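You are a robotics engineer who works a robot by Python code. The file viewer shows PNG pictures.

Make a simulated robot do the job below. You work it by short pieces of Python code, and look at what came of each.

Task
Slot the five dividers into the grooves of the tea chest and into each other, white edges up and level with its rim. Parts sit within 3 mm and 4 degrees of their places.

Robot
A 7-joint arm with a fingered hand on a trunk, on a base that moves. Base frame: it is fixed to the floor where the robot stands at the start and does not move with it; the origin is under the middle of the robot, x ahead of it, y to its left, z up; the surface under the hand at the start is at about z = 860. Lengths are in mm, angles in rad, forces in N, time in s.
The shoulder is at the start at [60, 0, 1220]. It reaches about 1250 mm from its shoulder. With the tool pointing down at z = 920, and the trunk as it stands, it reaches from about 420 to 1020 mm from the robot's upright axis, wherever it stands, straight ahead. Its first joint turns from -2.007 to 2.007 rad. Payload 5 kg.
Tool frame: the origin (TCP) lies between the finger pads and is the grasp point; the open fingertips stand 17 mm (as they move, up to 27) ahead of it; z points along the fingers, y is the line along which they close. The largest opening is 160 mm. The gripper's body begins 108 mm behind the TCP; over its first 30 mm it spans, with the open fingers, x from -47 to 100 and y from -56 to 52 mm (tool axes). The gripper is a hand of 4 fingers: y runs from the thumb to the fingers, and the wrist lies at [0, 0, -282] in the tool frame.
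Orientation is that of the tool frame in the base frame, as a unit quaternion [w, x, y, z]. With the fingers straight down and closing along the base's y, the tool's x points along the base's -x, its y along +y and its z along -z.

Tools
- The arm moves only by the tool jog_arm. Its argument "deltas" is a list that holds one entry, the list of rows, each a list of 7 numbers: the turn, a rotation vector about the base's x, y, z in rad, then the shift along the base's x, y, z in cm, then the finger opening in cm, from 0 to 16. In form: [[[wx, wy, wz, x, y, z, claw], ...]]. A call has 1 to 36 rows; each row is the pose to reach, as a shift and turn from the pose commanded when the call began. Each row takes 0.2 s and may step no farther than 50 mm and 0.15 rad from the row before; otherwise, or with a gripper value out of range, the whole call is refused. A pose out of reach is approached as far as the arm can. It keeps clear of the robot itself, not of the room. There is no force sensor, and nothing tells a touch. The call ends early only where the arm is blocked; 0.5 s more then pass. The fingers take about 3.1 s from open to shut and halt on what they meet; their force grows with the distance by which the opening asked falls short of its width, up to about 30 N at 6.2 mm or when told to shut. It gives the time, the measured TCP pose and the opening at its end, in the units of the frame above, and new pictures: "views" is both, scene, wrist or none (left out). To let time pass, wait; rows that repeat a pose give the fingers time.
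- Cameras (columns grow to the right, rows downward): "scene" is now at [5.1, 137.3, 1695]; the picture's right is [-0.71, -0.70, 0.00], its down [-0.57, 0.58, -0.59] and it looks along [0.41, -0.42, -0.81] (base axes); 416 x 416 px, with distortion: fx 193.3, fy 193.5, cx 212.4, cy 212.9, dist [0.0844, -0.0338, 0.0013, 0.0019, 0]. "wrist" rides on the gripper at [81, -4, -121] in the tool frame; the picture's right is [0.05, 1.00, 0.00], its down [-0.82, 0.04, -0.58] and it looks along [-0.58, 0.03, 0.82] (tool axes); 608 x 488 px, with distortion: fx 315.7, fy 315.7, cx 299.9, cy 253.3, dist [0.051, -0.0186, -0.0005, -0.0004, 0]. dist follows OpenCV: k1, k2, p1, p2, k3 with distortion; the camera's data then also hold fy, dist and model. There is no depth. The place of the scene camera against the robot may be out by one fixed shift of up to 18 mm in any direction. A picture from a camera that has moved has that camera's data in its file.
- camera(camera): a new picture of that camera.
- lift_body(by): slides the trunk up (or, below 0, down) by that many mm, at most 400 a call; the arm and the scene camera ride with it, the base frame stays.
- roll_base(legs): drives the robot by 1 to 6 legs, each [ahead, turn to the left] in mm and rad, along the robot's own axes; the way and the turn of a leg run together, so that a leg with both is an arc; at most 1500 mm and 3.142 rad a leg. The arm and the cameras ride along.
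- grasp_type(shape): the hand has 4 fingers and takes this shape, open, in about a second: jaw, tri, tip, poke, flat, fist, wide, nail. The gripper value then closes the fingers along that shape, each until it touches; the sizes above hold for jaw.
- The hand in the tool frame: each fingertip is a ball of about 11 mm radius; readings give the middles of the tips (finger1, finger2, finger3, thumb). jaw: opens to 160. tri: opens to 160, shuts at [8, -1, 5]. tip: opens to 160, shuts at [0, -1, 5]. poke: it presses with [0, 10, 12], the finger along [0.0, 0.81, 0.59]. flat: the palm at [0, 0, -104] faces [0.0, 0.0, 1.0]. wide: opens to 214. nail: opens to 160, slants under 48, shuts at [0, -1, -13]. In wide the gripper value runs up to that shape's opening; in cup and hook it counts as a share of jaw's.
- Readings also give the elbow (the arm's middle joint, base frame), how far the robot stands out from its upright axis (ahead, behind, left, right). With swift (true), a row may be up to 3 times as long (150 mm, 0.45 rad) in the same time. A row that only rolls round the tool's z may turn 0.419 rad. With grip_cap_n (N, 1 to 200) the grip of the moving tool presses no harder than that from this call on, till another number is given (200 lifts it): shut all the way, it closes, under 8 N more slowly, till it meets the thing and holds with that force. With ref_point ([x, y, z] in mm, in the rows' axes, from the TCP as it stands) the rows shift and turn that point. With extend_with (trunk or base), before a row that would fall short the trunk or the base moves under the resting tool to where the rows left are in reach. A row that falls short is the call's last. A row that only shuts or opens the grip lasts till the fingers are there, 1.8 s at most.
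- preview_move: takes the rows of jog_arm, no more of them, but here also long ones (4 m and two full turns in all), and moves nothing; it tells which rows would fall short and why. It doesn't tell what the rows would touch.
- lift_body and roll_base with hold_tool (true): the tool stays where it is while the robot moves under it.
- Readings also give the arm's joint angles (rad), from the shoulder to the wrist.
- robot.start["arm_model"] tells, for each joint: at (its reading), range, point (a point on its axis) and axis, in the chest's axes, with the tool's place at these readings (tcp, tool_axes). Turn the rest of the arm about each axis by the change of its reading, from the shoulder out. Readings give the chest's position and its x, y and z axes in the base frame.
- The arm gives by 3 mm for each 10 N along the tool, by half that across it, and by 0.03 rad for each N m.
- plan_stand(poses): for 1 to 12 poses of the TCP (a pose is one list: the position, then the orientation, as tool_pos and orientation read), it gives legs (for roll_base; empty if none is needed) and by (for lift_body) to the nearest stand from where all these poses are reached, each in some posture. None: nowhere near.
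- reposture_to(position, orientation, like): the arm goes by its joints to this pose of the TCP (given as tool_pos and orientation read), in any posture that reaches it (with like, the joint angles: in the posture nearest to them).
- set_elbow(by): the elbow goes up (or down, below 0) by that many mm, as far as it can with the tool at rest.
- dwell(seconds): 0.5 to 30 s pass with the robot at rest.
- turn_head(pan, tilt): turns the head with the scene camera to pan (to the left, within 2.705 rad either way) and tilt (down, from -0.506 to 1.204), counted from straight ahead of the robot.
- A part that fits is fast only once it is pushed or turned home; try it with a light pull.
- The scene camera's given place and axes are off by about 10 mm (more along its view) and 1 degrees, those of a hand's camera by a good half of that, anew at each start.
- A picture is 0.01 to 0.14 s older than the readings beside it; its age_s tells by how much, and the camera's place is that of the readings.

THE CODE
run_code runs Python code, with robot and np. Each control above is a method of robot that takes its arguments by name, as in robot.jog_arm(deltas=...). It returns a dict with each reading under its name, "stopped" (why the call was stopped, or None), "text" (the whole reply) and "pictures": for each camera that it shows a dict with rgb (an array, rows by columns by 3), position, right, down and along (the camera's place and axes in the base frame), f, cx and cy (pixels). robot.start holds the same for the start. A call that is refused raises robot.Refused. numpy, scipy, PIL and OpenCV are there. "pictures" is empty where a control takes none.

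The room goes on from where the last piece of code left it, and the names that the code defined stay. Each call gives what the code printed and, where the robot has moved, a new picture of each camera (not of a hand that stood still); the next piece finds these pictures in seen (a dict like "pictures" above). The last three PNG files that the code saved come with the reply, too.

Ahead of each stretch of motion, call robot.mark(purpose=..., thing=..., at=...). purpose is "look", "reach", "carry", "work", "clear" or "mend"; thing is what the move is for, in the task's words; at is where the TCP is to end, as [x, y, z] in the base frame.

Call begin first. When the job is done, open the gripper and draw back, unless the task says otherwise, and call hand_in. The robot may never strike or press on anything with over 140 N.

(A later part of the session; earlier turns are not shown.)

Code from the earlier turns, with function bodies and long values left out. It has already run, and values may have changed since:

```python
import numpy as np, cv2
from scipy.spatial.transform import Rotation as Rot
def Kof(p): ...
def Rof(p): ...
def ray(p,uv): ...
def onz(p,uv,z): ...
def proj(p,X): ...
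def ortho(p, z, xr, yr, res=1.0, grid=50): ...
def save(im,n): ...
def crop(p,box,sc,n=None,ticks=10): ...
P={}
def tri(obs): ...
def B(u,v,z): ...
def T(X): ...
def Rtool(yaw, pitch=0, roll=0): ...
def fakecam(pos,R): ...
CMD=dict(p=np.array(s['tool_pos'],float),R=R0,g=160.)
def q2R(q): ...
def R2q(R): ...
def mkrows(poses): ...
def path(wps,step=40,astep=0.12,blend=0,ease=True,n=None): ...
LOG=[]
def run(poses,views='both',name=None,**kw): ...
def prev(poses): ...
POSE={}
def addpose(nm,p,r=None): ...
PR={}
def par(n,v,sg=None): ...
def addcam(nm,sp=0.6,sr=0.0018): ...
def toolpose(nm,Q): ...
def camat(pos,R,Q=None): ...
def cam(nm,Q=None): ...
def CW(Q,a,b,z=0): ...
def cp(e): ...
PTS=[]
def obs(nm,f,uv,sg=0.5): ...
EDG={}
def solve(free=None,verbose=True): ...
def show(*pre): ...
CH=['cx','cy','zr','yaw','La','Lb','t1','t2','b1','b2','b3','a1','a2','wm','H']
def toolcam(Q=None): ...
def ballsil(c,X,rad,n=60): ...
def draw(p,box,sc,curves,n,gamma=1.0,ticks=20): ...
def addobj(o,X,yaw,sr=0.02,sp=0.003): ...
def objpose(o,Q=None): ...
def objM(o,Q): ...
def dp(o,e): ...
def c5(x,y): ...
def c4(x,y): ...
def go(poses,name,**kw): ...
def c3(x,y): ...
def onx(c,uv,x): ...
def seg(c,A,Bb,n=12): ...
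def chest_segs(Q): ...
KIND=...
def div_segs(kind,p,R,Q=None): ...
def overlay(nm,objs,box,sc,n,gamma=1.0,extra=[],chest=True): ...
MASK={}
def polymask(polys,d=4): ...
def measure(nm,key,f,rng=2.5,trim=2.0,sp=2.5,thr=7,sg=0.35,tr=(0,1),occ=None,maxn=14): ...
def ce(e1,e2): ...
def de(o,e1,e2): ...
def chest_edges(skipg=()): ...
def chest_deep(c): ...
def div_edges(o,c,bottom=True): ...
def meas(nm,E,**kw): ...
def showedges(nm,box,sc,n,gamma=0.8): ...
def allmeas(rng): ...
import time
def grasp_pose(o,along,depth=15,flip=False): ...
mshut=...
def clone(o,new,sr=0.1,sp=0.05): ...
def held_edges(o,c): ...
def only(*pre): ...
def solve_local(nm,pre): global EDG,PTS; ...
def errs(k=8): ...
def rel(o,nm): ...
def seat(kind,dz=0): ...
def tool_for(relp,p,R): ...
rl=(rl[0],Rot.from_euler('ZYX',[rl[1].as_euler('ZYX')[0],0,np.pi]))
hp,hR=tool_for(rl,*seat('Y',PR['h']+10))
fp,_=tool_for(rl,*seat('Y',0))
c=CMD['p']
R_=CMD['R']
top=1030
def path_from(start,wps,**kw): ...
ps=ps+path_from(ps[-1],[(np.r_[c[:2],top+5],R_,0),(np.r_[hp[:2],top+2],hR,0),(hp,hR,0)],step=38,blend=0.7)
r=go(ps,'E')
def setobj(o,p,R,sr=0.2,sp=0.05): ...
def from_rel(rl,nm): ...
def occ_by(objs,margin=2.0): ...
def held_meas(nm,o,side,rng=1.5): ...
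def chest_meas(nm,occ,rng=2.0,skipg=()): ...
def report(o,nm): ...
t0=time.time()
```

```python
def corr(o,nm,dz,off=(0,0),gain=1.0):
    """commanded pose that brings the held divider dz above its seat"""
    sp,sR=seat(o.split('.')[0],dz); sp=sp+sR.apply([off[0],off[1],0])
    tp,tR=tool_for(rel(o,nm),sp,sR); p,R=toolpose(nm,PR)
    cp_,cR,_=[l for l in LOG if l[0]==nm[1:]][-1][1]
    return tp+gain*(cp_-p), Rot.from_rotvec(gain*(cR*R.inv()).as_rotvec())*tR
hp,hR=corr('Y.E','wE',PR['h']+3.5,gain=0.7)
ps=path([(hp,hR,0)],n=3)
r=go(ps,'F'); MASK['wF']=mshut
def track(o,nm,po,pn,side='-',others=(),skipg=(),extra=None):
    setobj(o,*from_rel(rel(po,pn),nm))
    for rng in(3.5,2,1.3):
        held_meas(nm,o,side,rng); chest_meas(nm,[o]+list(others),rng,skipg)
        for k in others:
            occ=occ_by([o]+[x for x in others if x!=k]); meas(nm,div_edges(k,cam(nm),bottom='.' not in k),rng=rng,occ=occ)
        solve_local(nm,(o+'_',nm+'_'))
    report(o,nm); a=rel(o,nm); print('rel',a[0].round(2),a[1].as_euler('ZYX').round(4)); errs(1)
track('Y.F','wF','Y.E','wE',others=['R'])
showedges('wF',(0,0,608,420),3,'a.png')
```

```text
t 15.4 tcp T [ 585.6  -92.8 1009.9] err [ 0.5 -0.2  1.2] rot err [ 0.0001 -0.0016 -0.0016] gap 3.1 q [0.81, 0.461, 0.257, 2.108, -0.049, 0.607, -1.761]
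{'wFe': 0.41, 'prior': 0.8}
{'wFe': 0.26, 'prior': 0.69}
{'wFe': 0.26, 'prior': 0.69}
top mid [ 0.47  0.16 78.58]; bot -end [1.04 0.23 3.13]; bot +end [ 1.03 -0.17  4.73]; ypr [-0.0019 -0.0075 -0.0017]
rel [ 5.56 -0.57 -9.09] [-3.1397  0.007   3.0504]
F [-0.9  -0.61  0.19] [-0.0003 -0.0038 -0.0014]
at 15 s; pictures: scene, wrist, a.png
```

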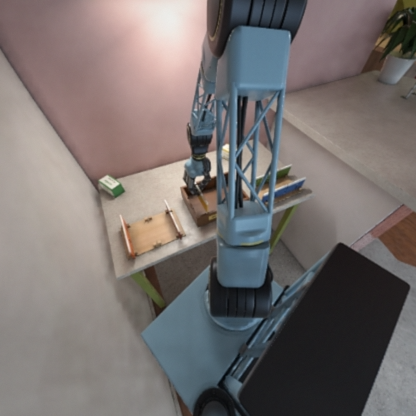

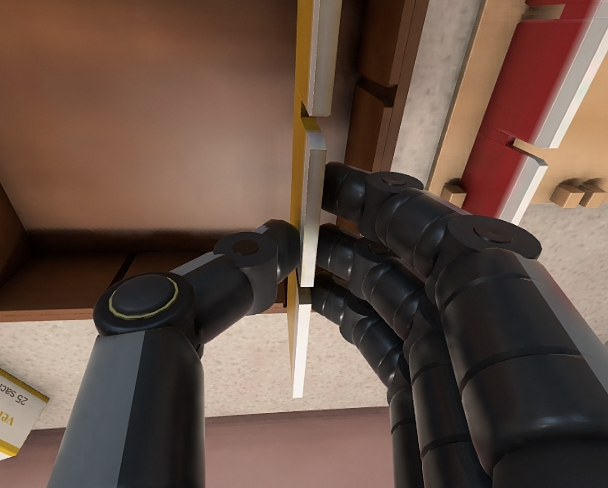

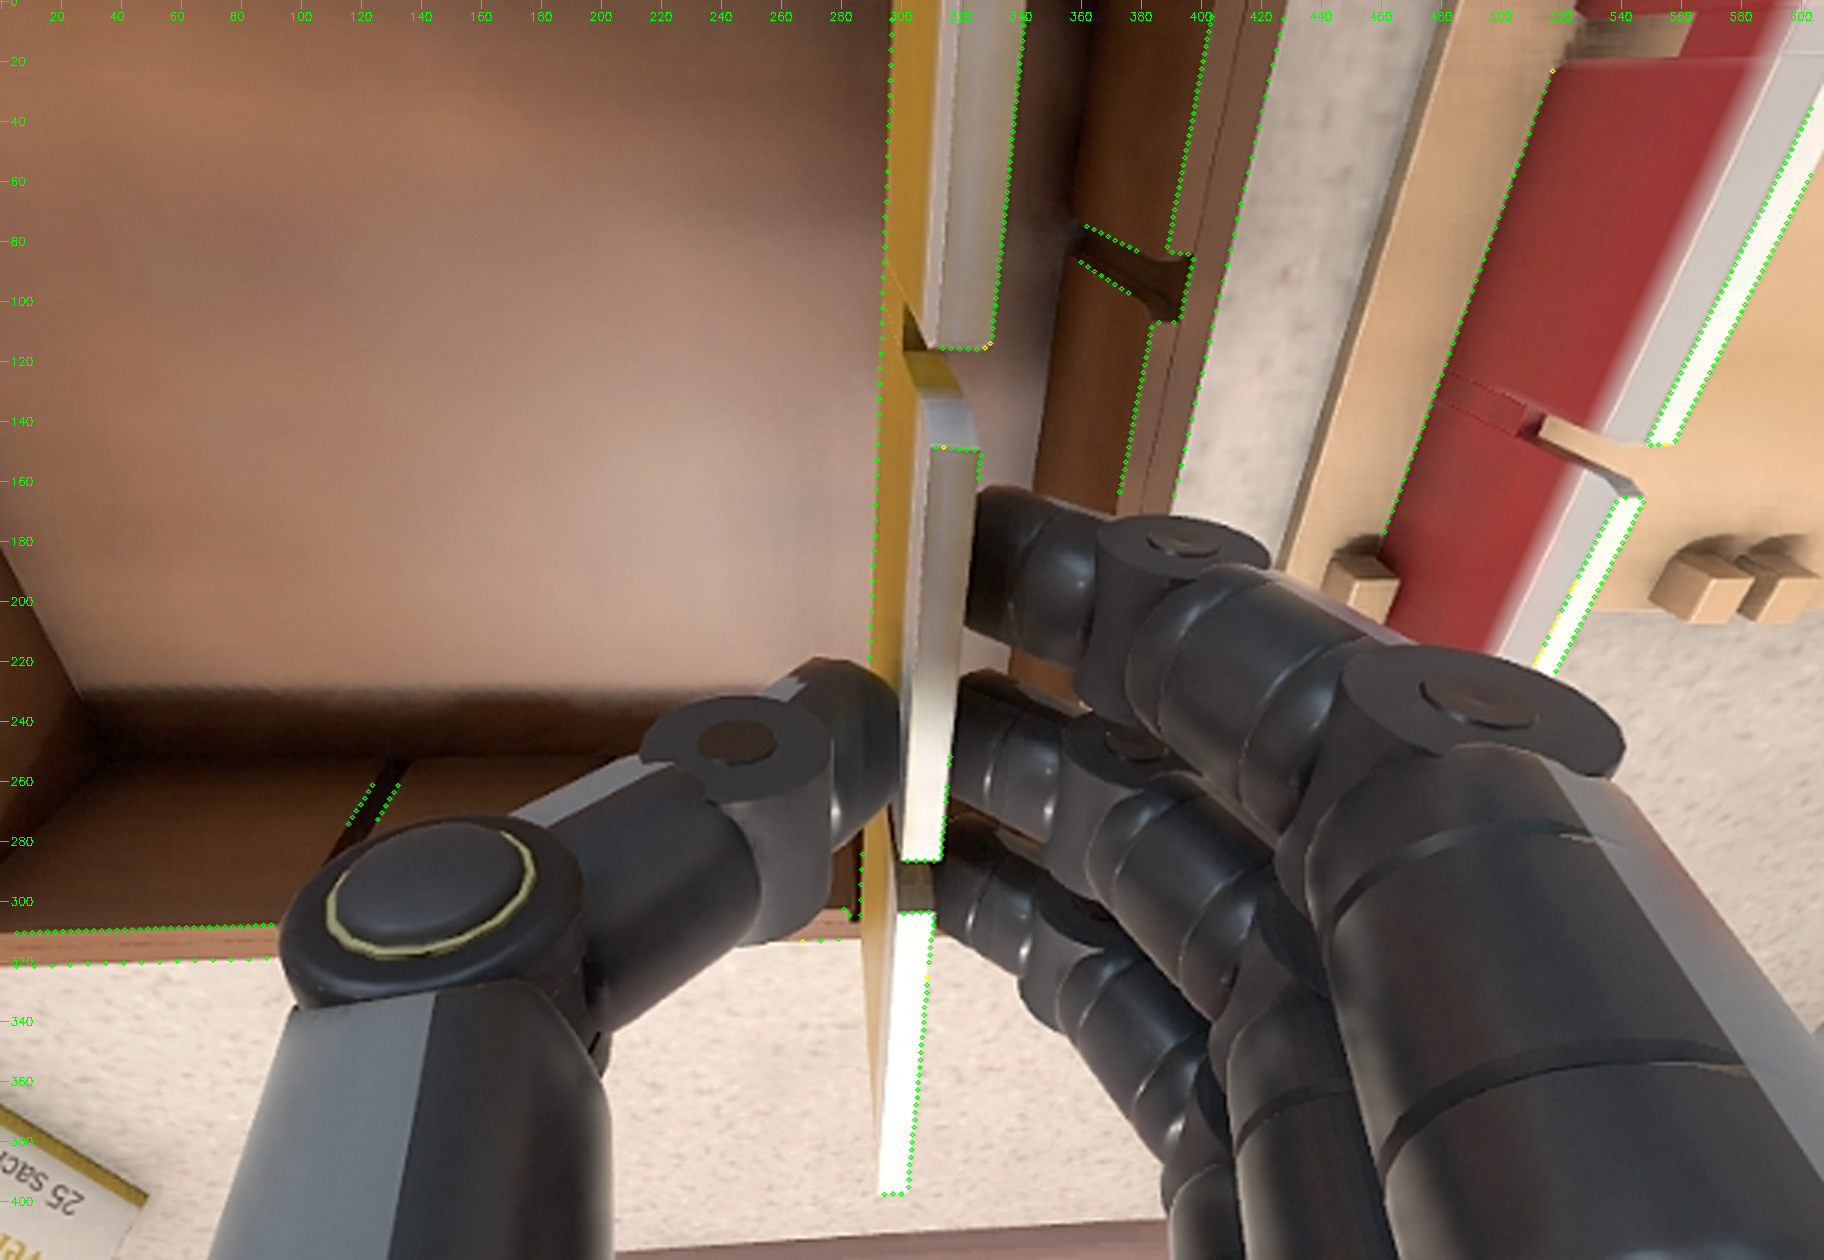

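```python
hp,hR=corr('Y.F','wF',PR['h']+1.5,gain=0.8)
ip,iR=corr('Y.F','wF',PR['h']-24,gain=0.8)
ps=[(hp,hR,0)]+path_from((hp,hR,0),[(ip,iR,0)],n=4,ease=False)
r=go(ps,'G'); MASK['wG']=mshut
track('Y.G','wG','Y.F','wF',others=['R'])
showedges('wG',(0,0,608,420),3,'a.png')
```

```text
t 16.8 tcp T [583.3 -93.3 981.6] err [-1.1  0.   0.8] rot err [ 0.0013 -0.0001 -0.0028] gap 3.1 q [0.801, 0.51, 0.248, 2.112, -0.061, 0.564, -1.754]
{'wGe': 0.57, 'prior': 0.59}
{'wGe': 0.38, 'prior': 0.6}
{'wGe': 0.33, 'prior': 0.64}
top mid [ 0.23  0.33 51.17]; bot -end [  0.06   0.61 -23.23]; bot +end [  0.06   0.47 -23.73]; ypr [-0.0007  0.0023  0.0028]
rel [ 5.53 -0.63 -9.13] [-3.1401  0.0064  3.0509]
G [-0.4  -0.17  0.63] [ 0.0025 -0.0021 -0.0023]
at 17 s; pictures: scene, wrist, a.png
```

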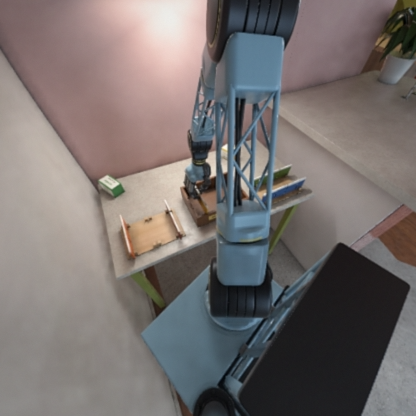

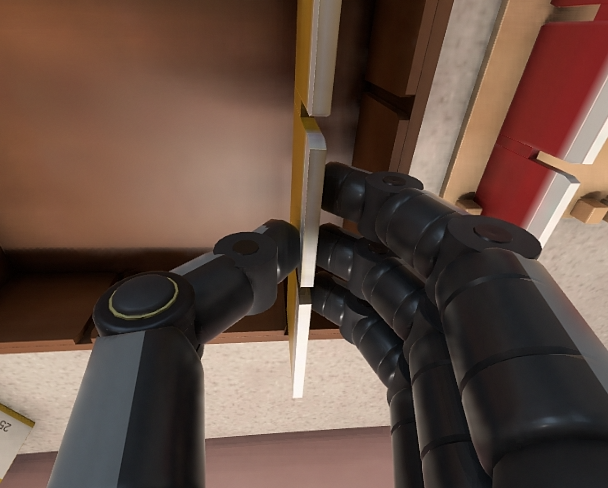

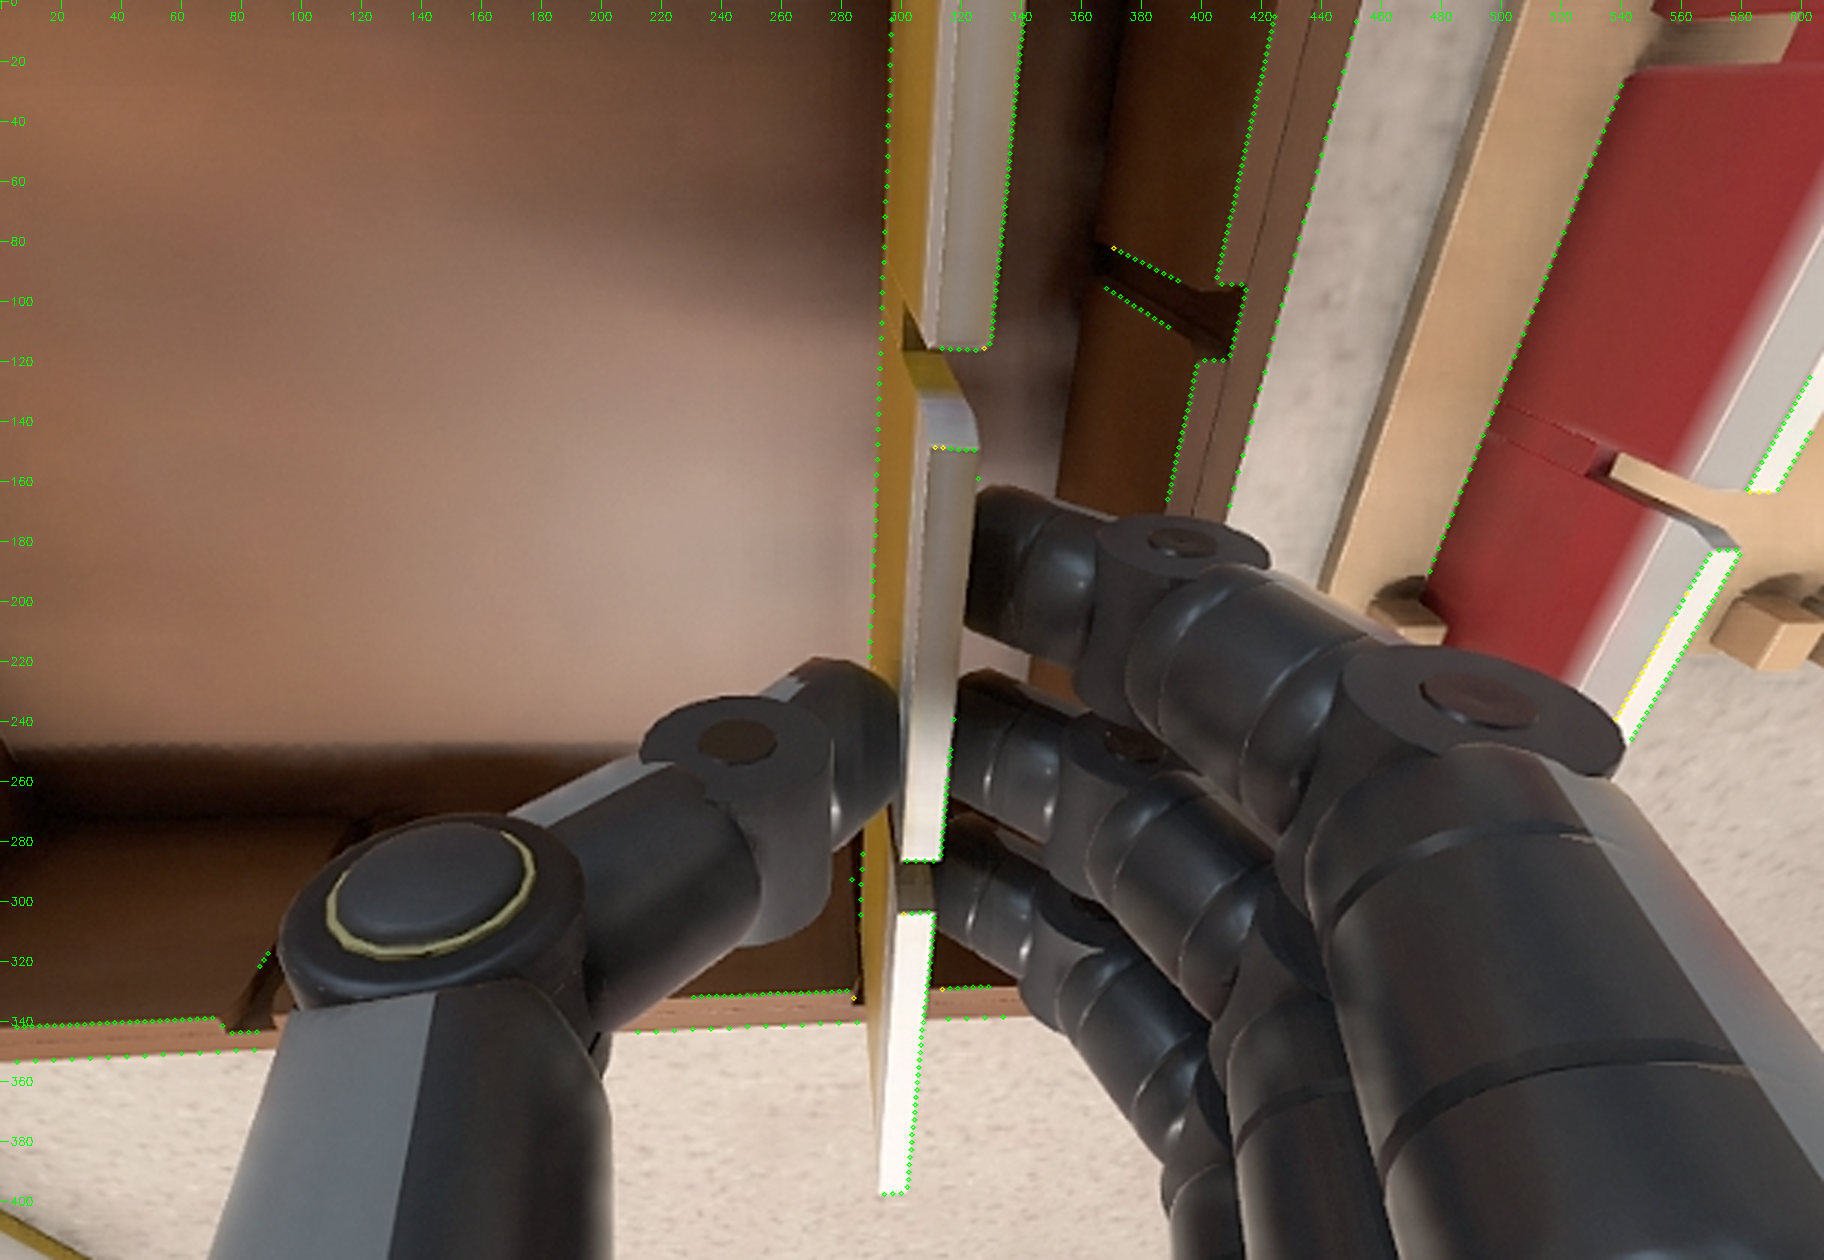

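```python
ip,iR=corr('Y.G','wG',-0.3,gain=0.8)
r=go(path([(ip,iR,0)],n=6),'H'); MASK['wH']=mshut
track('Y.H','wH','Y.G','wG',others=['R'])
showedges('wH',(0,0,608,488),3,'a.png')
```

```text
t 18.3 tcp T [583.4 -93.6 930.6] err [-0.7  0.   1.2] rot err [ 0.0062  0.0012 -0.003 ] gap 3.0 q [0.785, 0.602, 0.225, 2.115, -0.087, 0.469, -1.74]
{'wHe': 0.63, 'prior': 0.63}
{'wHe': 0.44, 'prior': 0.64}
{'wHe': 0.39, 'prior': 0.64}
top mid [ 0.04 -0.55  0.02]; bot -end [-6.000e-02 -5.000e-01 -7.448e+01]; bot +end [-6.000e-02 -5.800e-01 -7.476e+01]; ypr [-0.0003  0.0013  0.0001]
rel [ 5.6  -0.4  -9.15] [-3.1401  0.0076  3.0478]
H [-0.49 -0.87  0.78] [ 0.0059 -0.0004 -0.002 ]
at 18 s; pictures: scene, wrist, a.png
```

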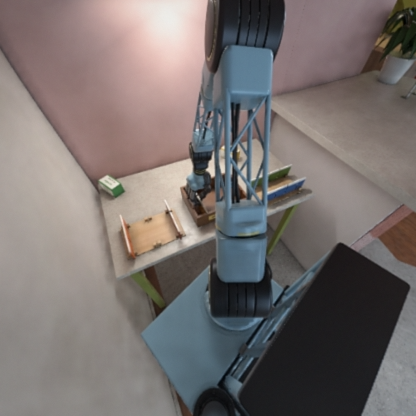

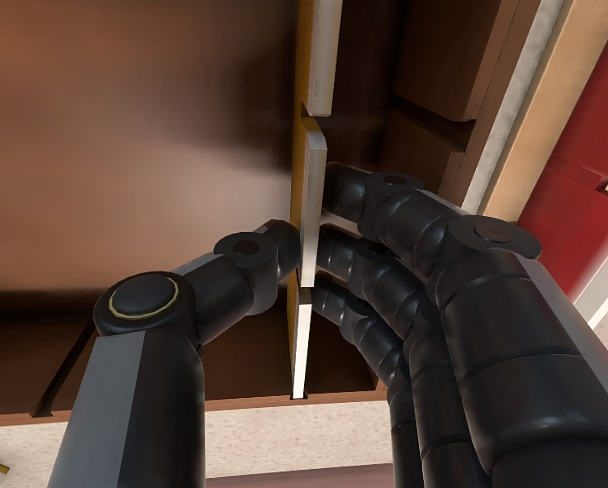

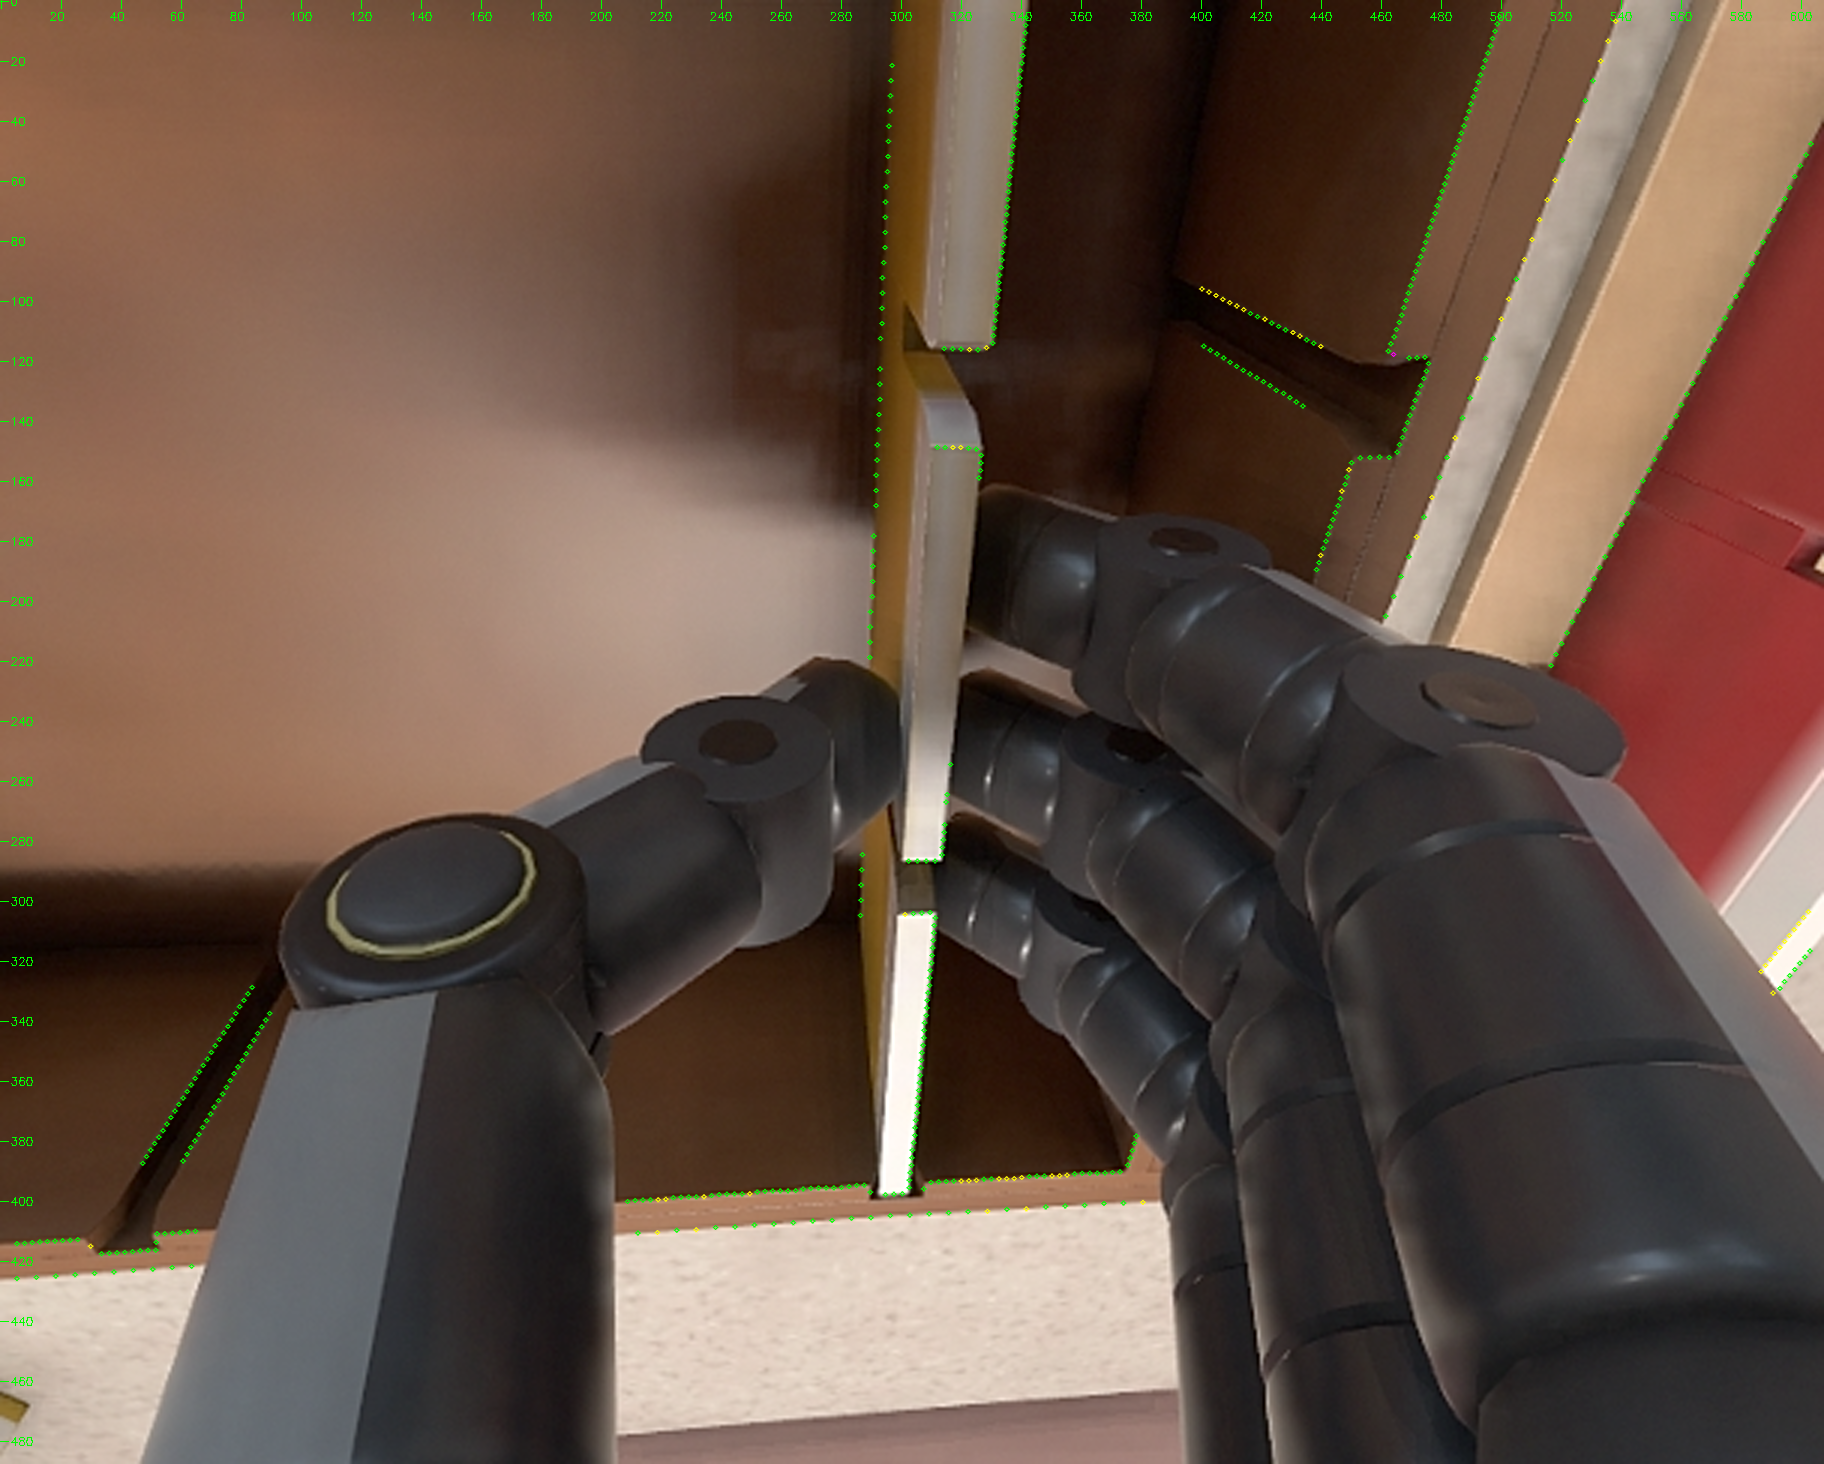

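```python
def relgrasp(along,depth=14.2,flip=False,roll=0.090):
    """divider pose in the tool frame; flip False: divider +x points away from the camera"""
    R=Rot.from_euler('ZYX',[np.pi,0,np.pi-roll])
    if flip: R=R*Rot.from_euler('z',np.pi)
    return np.array([0,-1.9,5.0])-R.apply([along,0,-depth]),R
print(relgrasp(5.5)[0],rel('Y.G','wG')[0])
def rackpose(o):
    p,R=objpose(o); return np.r_[p[:2],940.0],Rot.from_euler('z',PR[o+'_yaw'])
rG=relgrasp(0,flip=True); gp,gR=tool_for(rG,*rackpose('G')); print(T(gp),gR.as_euler('ZYX'),gR.apply([0,1,0]),gR.apply([0,0,1]))
c=CMD['p']; R_=CMD['R']
robot.mark(purpose='clear',thing='yellow divider',at=(c+[0,0,45]).round().tolist())
pre=gp+gR.apply([45,0,0])+[0,0,85]
ps1=[(c,R_,22),(c+[0,0,14],R_,22),(c+[0,0,42],R_,24)]
ps2=path_from(ps1[-1],[(c+B(0,-50,85),Rot.from_euler('z',-0.15)*R_,30),(pre,gR,50)],step=44,astep=0.135,blend=0.8)
prev(ps1+ps2)
```

```text
[ 5.5        -0.6237246  -9.14252881] [ 5.53306633 -0.63287722 -9.12804916]
[ 573.9229555  -553.15612193  930.95053291] [1.24276505 0.         3.05159265] [ 0.942847   -0.32087596  0.08987855] [ 0.08508609 -0.02895706 -0.99595273]
17 every row is in reach
fingertips at the last pose, as now bent (base frame): [[391.0, -645.0, 1011.0], [382.0, -674.0, 1011.0], [372.0, -702.0, 1011.0], [360.0, -666.0, 1012.0]]
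at 18 s; pictures: scene, wrist
```

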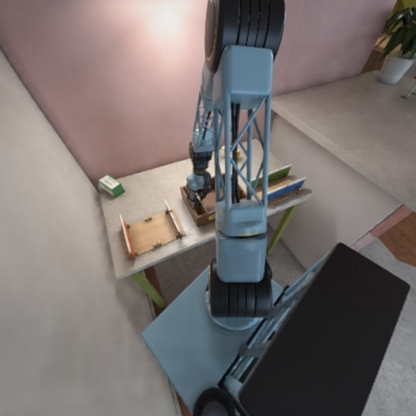

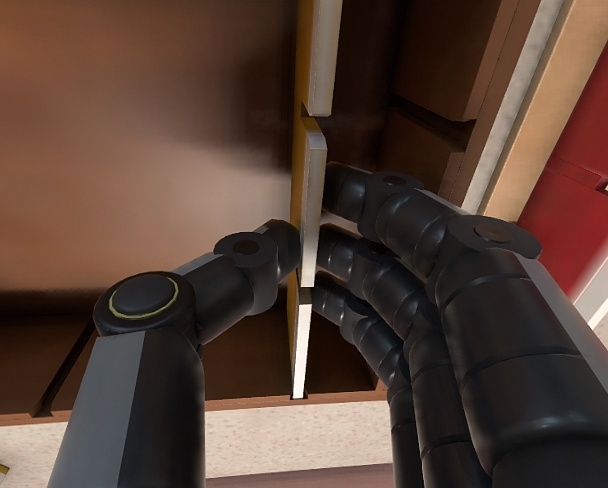

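```python
r=go(ps1,'I')
robot.mark(purpose='reach',thing='green divider',at=gp.round().tolist())
r=go(ps2,'J'); MASK['wJ']=MASK['wC']
print(r['fingertips'])
crop(P['wI'],(0,0,608,488),2,'b.png',20)
overlay('wJ',['G','Bl'],(0,0,608,488),3,'a.png',0.8)
```

```text
t 20.4 tcp T [584.2 -93.9 973.3] err [-0.1 -0.5  1.9] rot err [ 0.0042  0.0016 -0.003 ] gap 23.5 q [0.805, 0.527, 0.25, 2.112, -0.073, 0.546, -1.747]
t 23.7 tcp T [ 574.3 -508.6 1016.8] err [ 0.7 -0.7  0.8] rot err [-0.001  -0.0001  0.0026] gap 49.8 q [1.052, 0.698, -0.155, 1.62, 0.239, 0.784, -1.007]
[[29.5, 35.2, 5.1], [-0.6, 35.1, 6.2], [-30.3, 34.9, 5.9], [0.0, -38.7, 3.7]]
at 24 s; pictures: scene, wrist, b.png, a.png
```

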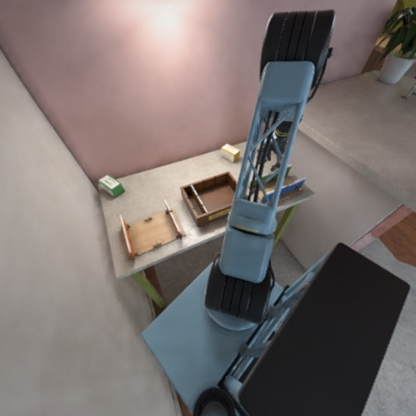

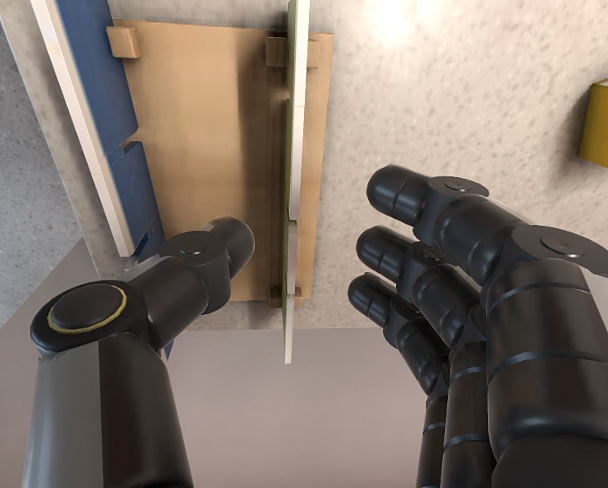

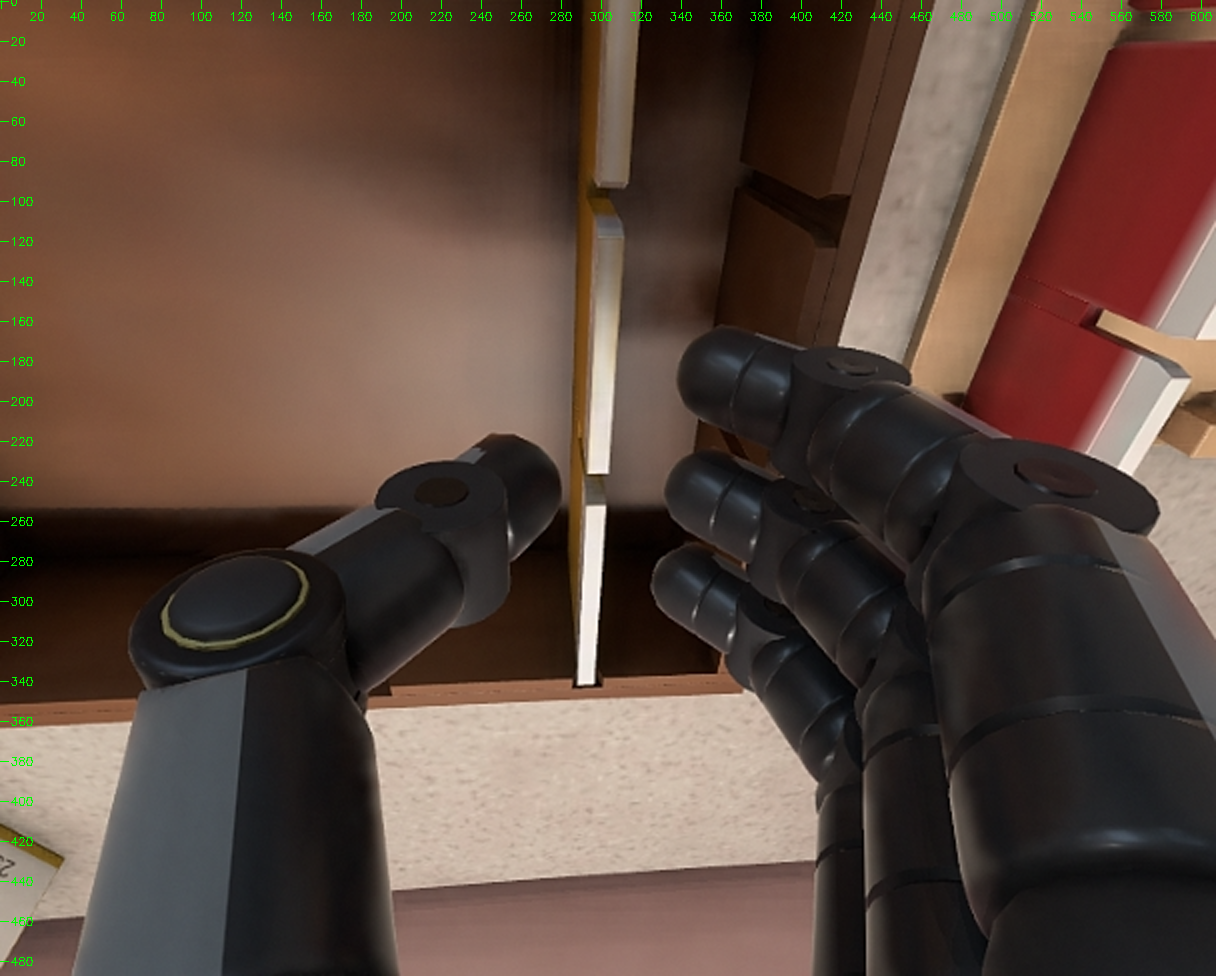

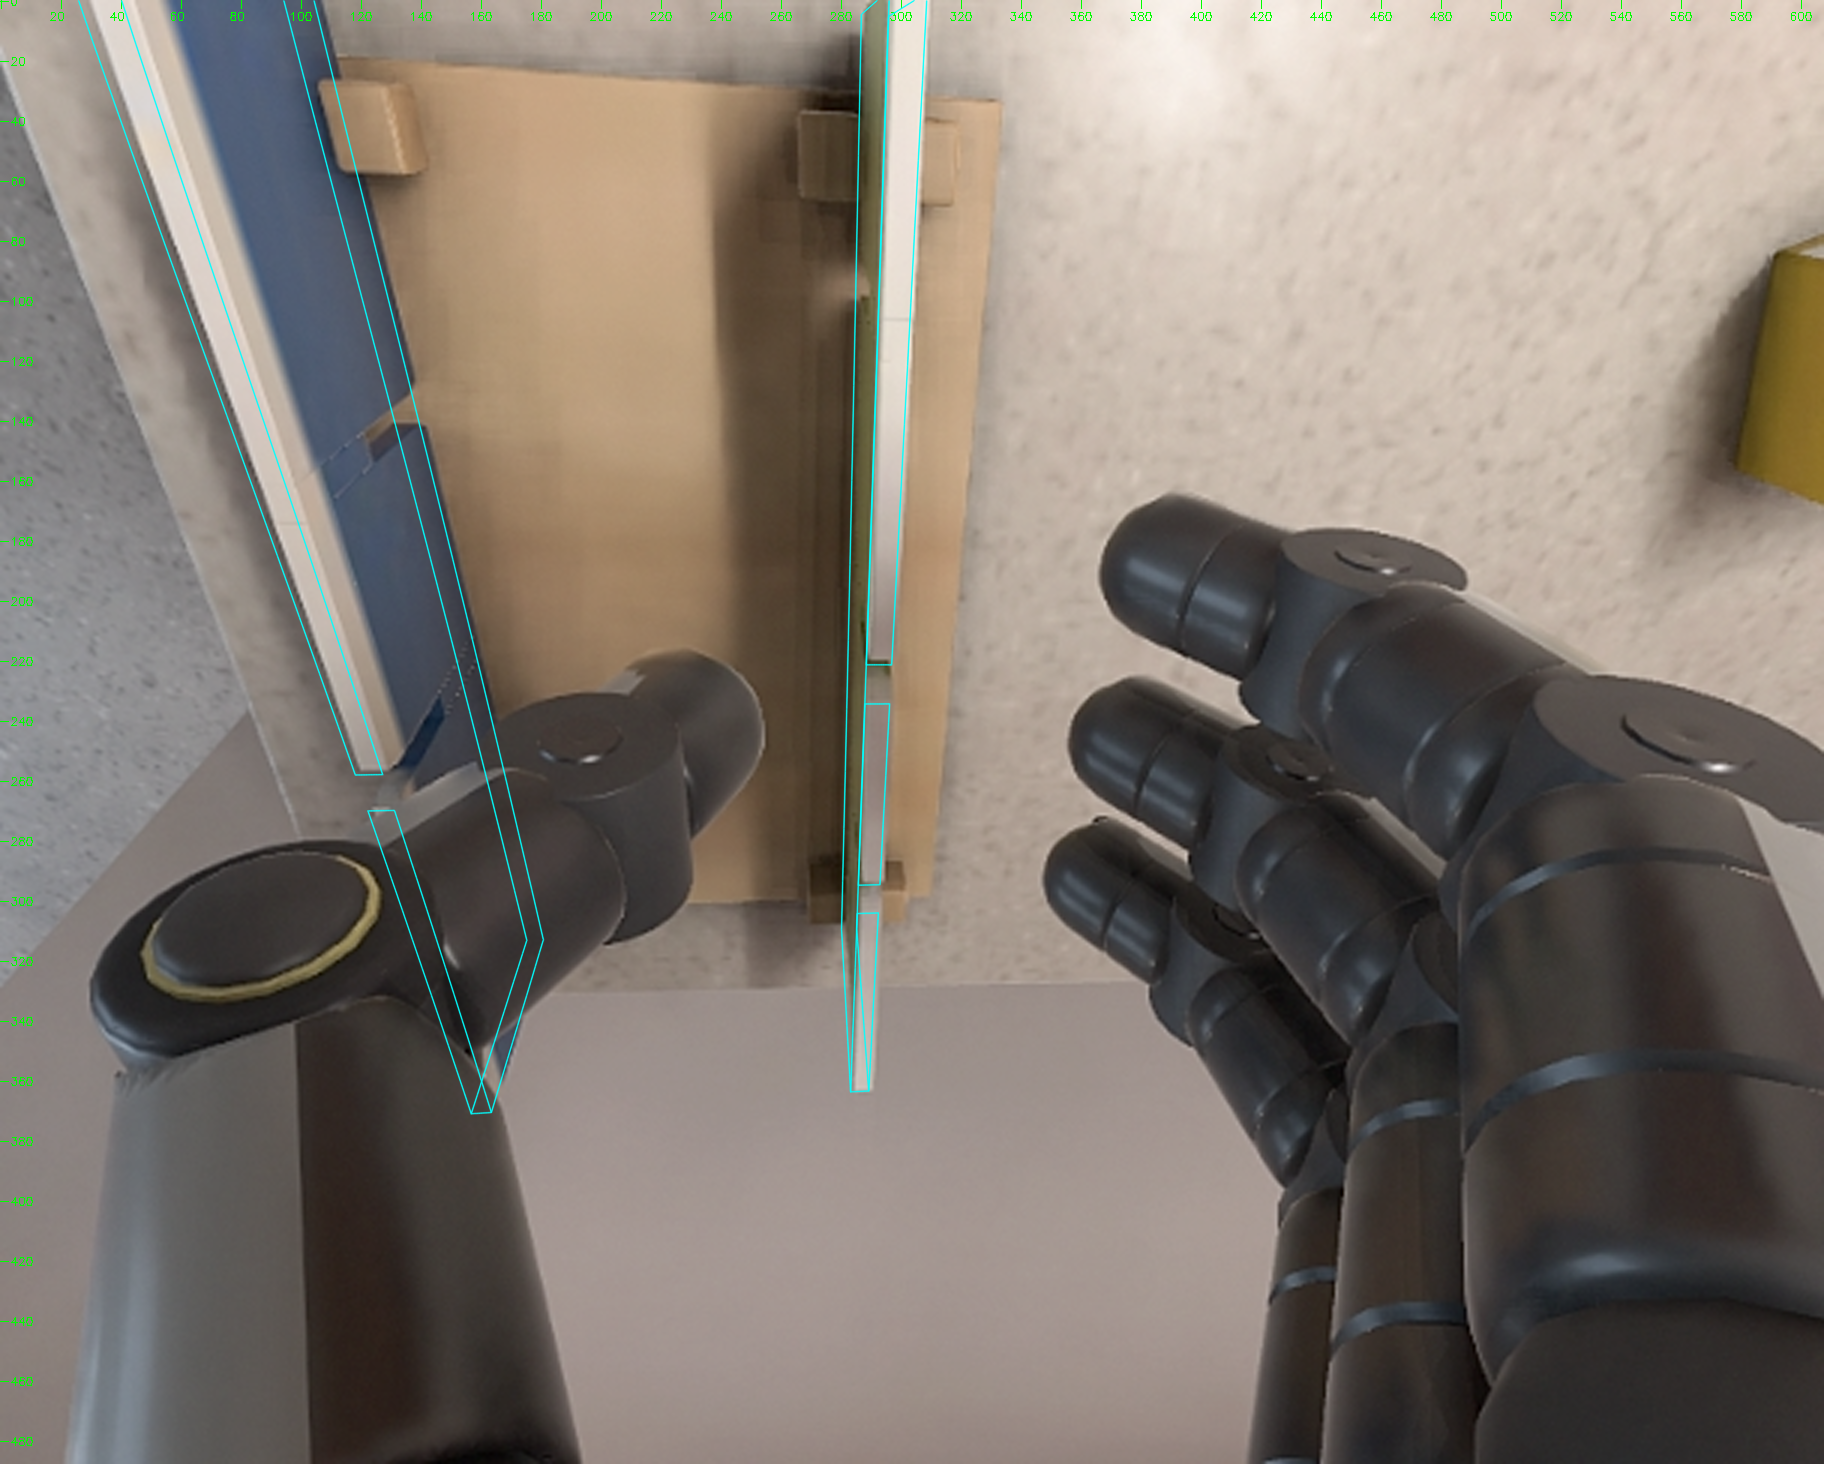

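```python
m23=polymask([[(38,488),(70,340),(63,315),(90,282),(140,272),(188,245),(205,232),(248,215),(275,225),(283,250),(255,305),(185,350),(200,488)],[(405,488),(408,390),(325,295),(331,245),(337,185),(358,161),(440,172),(500,210),(570,235),(608,300),(608,488)]])
MASK['wI']=m23
def fit_static(nm,objs,chest=True,skipg=(),rngs=(4,2.2,1.4),free=()):
    for rng in rngs:
        if chest: chest_meas(nm,objs,rng,skipg)
        for k in objs:
            c=cam(nm); p,R=objpose(k); q=R.inv().apply(c['position']-p)
            occ=occ_by([x for x in objs if x!=k])
            E=div_edges(k,c,bottom='.' not in k)
            if '.' not in k and 6<abs(q[1])<40:
                sy='+' if q[1]>0 else '-'; Ln=KIND[k][0]; E[k+' bot']=de(k,'-'+Ln+'+5,'+sy+'t/2,-h',Ln+'-5,'+sy+'t/2,-h')
            meas(nm,E,rng=rng,occ=occ)
        solve_local(nm,(nm+'_',)+tuple(f+'_' for f in free))
setobj('Y.S',*seat('Y'),0.005,0.002); 
fit_static('wI',['Y.S','R'],free=['Y.S'],skipg=('b1',))
fit_static('wJ',['G','Bl'],chest=False)
t0=time.time(); solve(); print(time.time()-t0)
for k in ('G','Bl'): meas('wJ',div_edges(k,cam('wJ')),rng=1.4)
show(*CH,'wg'); show('he_'); show('Ls','Ll','h','t','ws'); errs(10); report('Y.S','wI')
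for o in ['R','O','G','Bl']: show(o+'_'); print('   T',T(objpose(o)[0]).round(1))
showedges('wJ',(0,0,608,420),3,'a.png')
```

```text
{'wIe': 0.55, 'prior': 0.82}
{'wIe': 0.52, 'prior': 0.84}
{'wIe': 0.37, 'prior': 0.82}
{'wJe': 0.25, 'prior': 1.61}
{'wJe': 0.25, 'prior': 1.65}
{'wJe': 0.25, 'prior': 1.65}
{'wB': 0.27, 'w0': 0.38, 'wA': 0.46, 'wC': 0.27, 'wD': 0.56, 'wE': 0.79, 'wCe': 0.48, 'w0e': 0.34, 'wAe': 0.24, 'wBe': 0.28, 'wEe': 0.22, 'wDe': 0.32, 'wFe': 0.21, 'wGe': 0.26, 'wHe': 0.29, 'wIe': 0.32, 'wJe': 0.19, 'prior': 0.54}
13.782448291778564
cx=484.07±0.68, cy=-366.19±0.64, zr=940.1±1.27, yaw=-0.3487±0.0014, La=114.58±0.16, Lb=149.53±0.21, t1=6.5±0.04, t2=5.18±0.03, b1=89.8±0.15, b2=14.87±0.09, b3=-54.97±0.11, a1=-51.84±0.09, a2=22.06±0.07, wm=11.22±0.05, H=84.35±1.57, wg=7.27±0.04
he_tx=3.45±0.7, he_rx=0.0009±0.0007, he_ty=-4.0±0.56, he_ry=0.0031±0.0009, he_tz=0.55±1.29, he_rz=0.0007±0.0015
Ls=107.1±0.2, Ll=141.75±0.4, h=74.64±0.14, t=6.08±0.03, ws=10.79±0.03
A [ 0.51  2.15 -0.8 ] [0.0056 0.0025 0.0011]
B [0.5  2.11 0.15] [-0.0012 -0.0008 -0.0015]
C [-0.01  1.26 -0.51] [-0.0013 -0.0008 -0.0034]
D [-0.4   1.8   0.49] [ 0.0017 -0.0012 -0.0002]
E [-1.89 -0.45 -0.46] [0.0018 0.0045 0.0011]
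F [-0.81 -0.34  0.3 ] [-0.0003 -0.0019 -0.0014]
G [-0.45  0.12  0.78] [ 0.002  -0.0016 -0.0028]
H [-0.47 -0.56  0.86] [ 0.0049 -0.0002 -0.003 ]
I [-0.07 -0.57  1.21] [ 0.0037  0.0002 -0.002 ]
J [-0.4  -0.67  0.23] [ 0.0016 -0.0008  0.0018]
top mid [ 0.22 -0.37 -1.52]; bot -end [  0.43  -0.4  -76.46]; bot +end [  0.43  -0.37 -75.86]; ypr [ 0.0001 -0.0028 -0.0001]
R_x=530.22±0.76, R_y=-116.88±0.68, R_z=940.16±1.27, R_yaw=-0.3396±0.0016, R_roll=0.0007±0.0011, R_pit=0.0001±0.001
   T [538.9  65.9 940.2]
O_x=602.87±0.95, O_y=90.27±0.95, O_z=941.24±1.38, O_yaw=2.8033±0.0024, O_roll=-0.0045±0.0028, O_pit=-0.0031±0.0023
   T [538.7 285.4 941.2]
G_x=357.04±0.75, G_y=-712.02±0.73, G_z=940.9±1.34, G_yaw=1.2453±0.0019, G_roll=-0.001±0.0025, G_pit=-0.0004±0.0018
   T [ 573.3 -553.   940.9]
Bl_x=243.61±0.67, Bl_y=-673.93±0.68, Bl_z=941.03±1.33, Bl_yaw=-1.8961±0.0017, Bl_roll=-0.0032±0.002, Bl_pit=0.0±0.0018
   T [ 453.6 -554.7  941. ]
at 24 s; pictures: a.png
```

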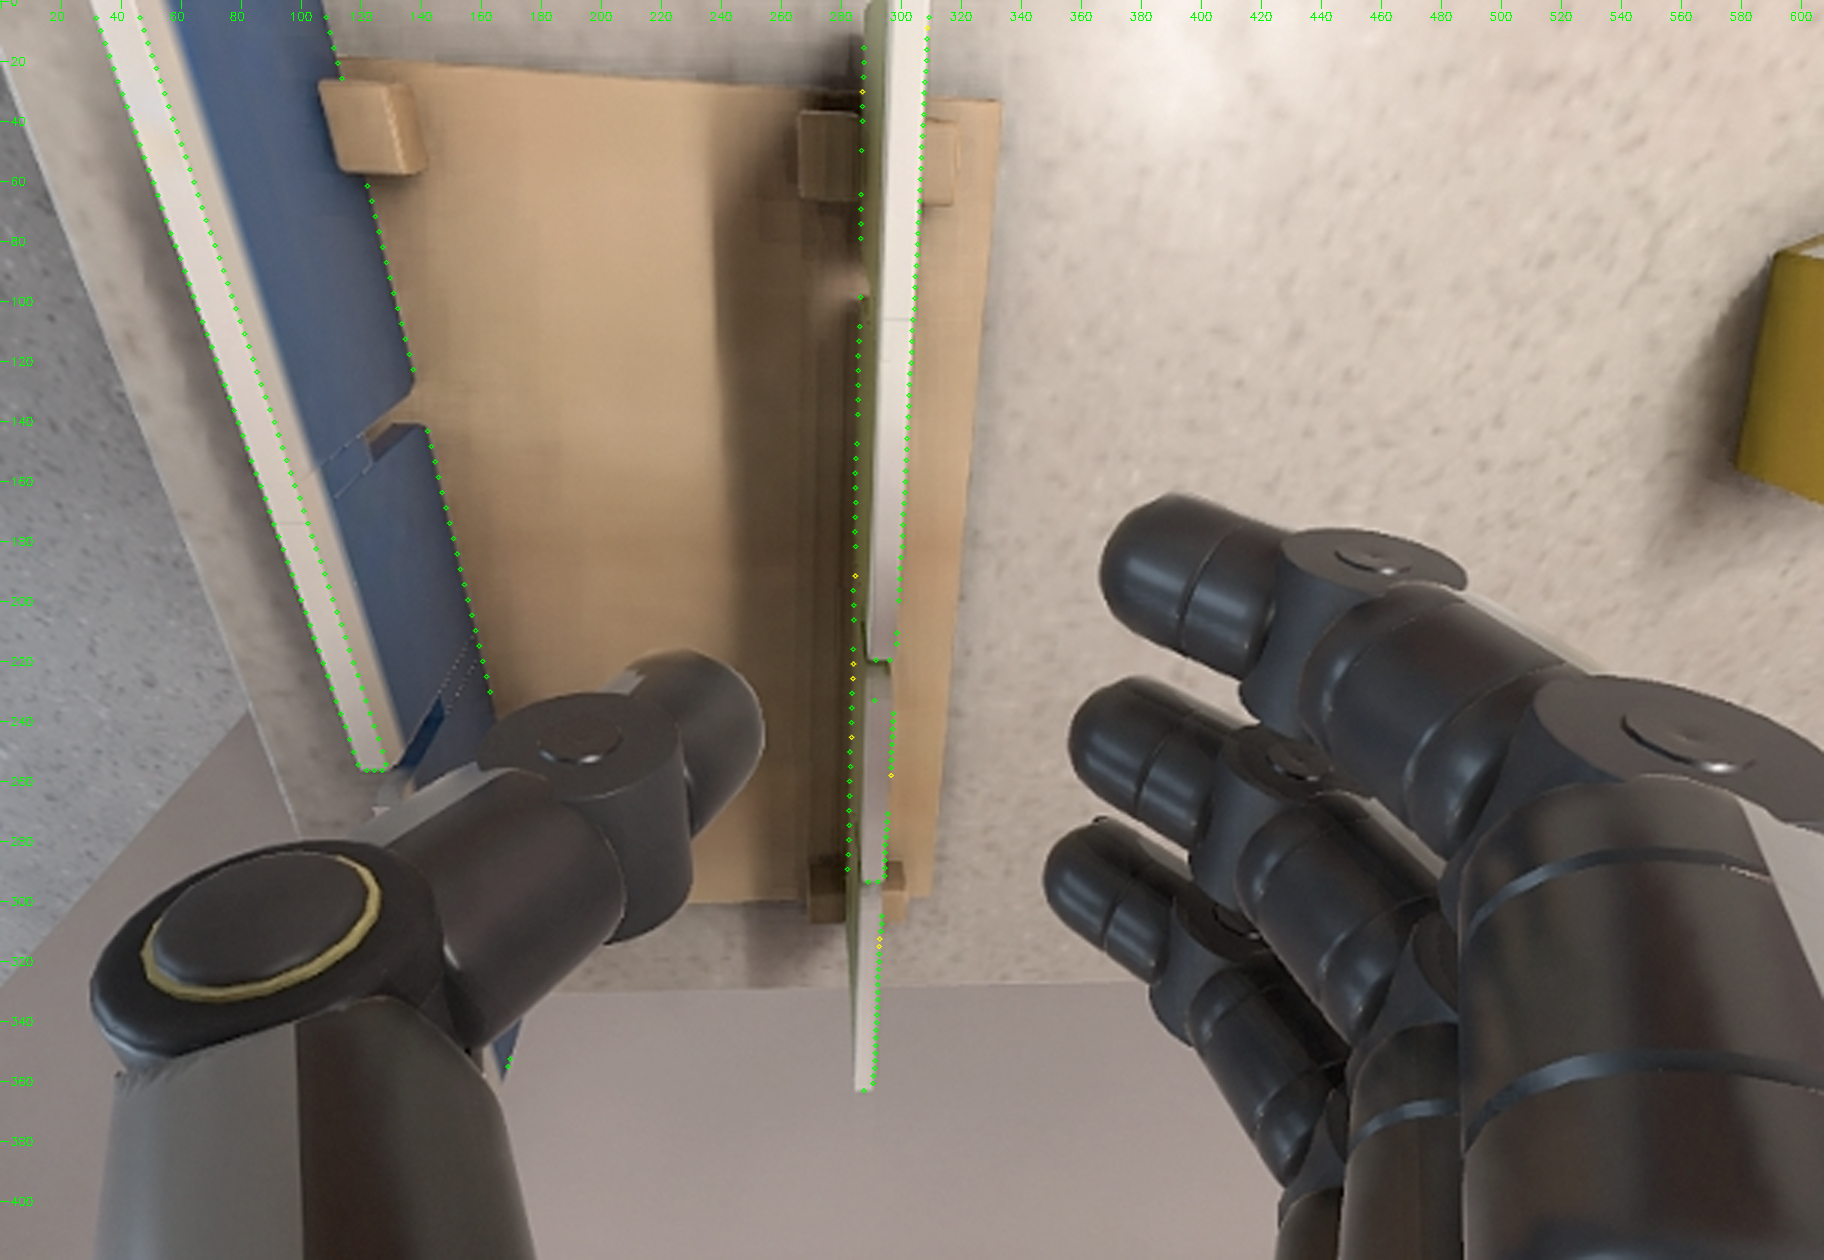

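```python
def rackpose(o):
    p,R=objpose(o); return np.r_[p[:2],940.7],Rot.from_euler('z',PR[o+'_yaw'])
gp,gR=tool_for(rG,*rackpose('G')); gp=gp+[0.4,0.5,-0.4]
robot.mark(purpose='reach',thing='green divider',at=gp.round().tolist())
ps=path([(gp+[0,0,32],gR,34),(gp,gR,24)],step=26,blend=0.8)+[(gp,gR,0)]
r=go(ps,'K'); MASK['wK']=mshut; print(r['fingertips'])
setobj('G.K',*objpose('G'))
for rng in(4,2,1.3):
    held_meas('wK','G.K','-' if False else '+',rng); meas('wK',div_edges('Bl',cam('wK')),rng=rng)
    solve_local('wK',('G.K_','wK_'))
a=rel('G.K','wK'); print(a[0].round(2),a[1].as_euler('ZYX').round(4),rG[0],rG[1].as_euler('ZYX')); errs(1); show('G.K_')
showedges('wK',(0,0,608,488),3,'a.png')
```

```text
t 26.7 tcp T [ 574.4 -552.3  931.4] err [-0.5  0.3  0.1] rot err [-0.001  -0.0001  0.0001] gap 2.6 q [1.1, 0.859, -0.148, 1.525, 0.276, 0.721, -1.072]
[[29.4, 10.3, 6.7], [0.5, 10.8, 6.2], [-30.0, 11.7, 5.8], [-0.1, -13.7, 4.3]]
{'wKe': 0.53, 'prior': 0.94}
{'wKe': 0.57, 'prior': 0.95}
{'wKe': 0.5, 'prior': 0.94}
[-0.36  0.21 -9.69] [-3.0000e-04  5.0000e-04 -3.0409e+00] [ 1.56298658e-16 -6.23724601e-01 -9.14252881e+00] [ 0.          0.         -3.05159265]
K [-0.87 -0.4   0.02] [-0.0031 -0.0031 -0.0002]
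G.K_x=357.17±0.38, G.K_y=-712.48±0.58, G.K_z=940.94±0.73, G.K_yaw=1.2454±0.0015, G.K_pit=0.0015±0.0042, G.K_roll=0.0068±0.0026
at 27 s; pictures: scene, wrist, a.png
```

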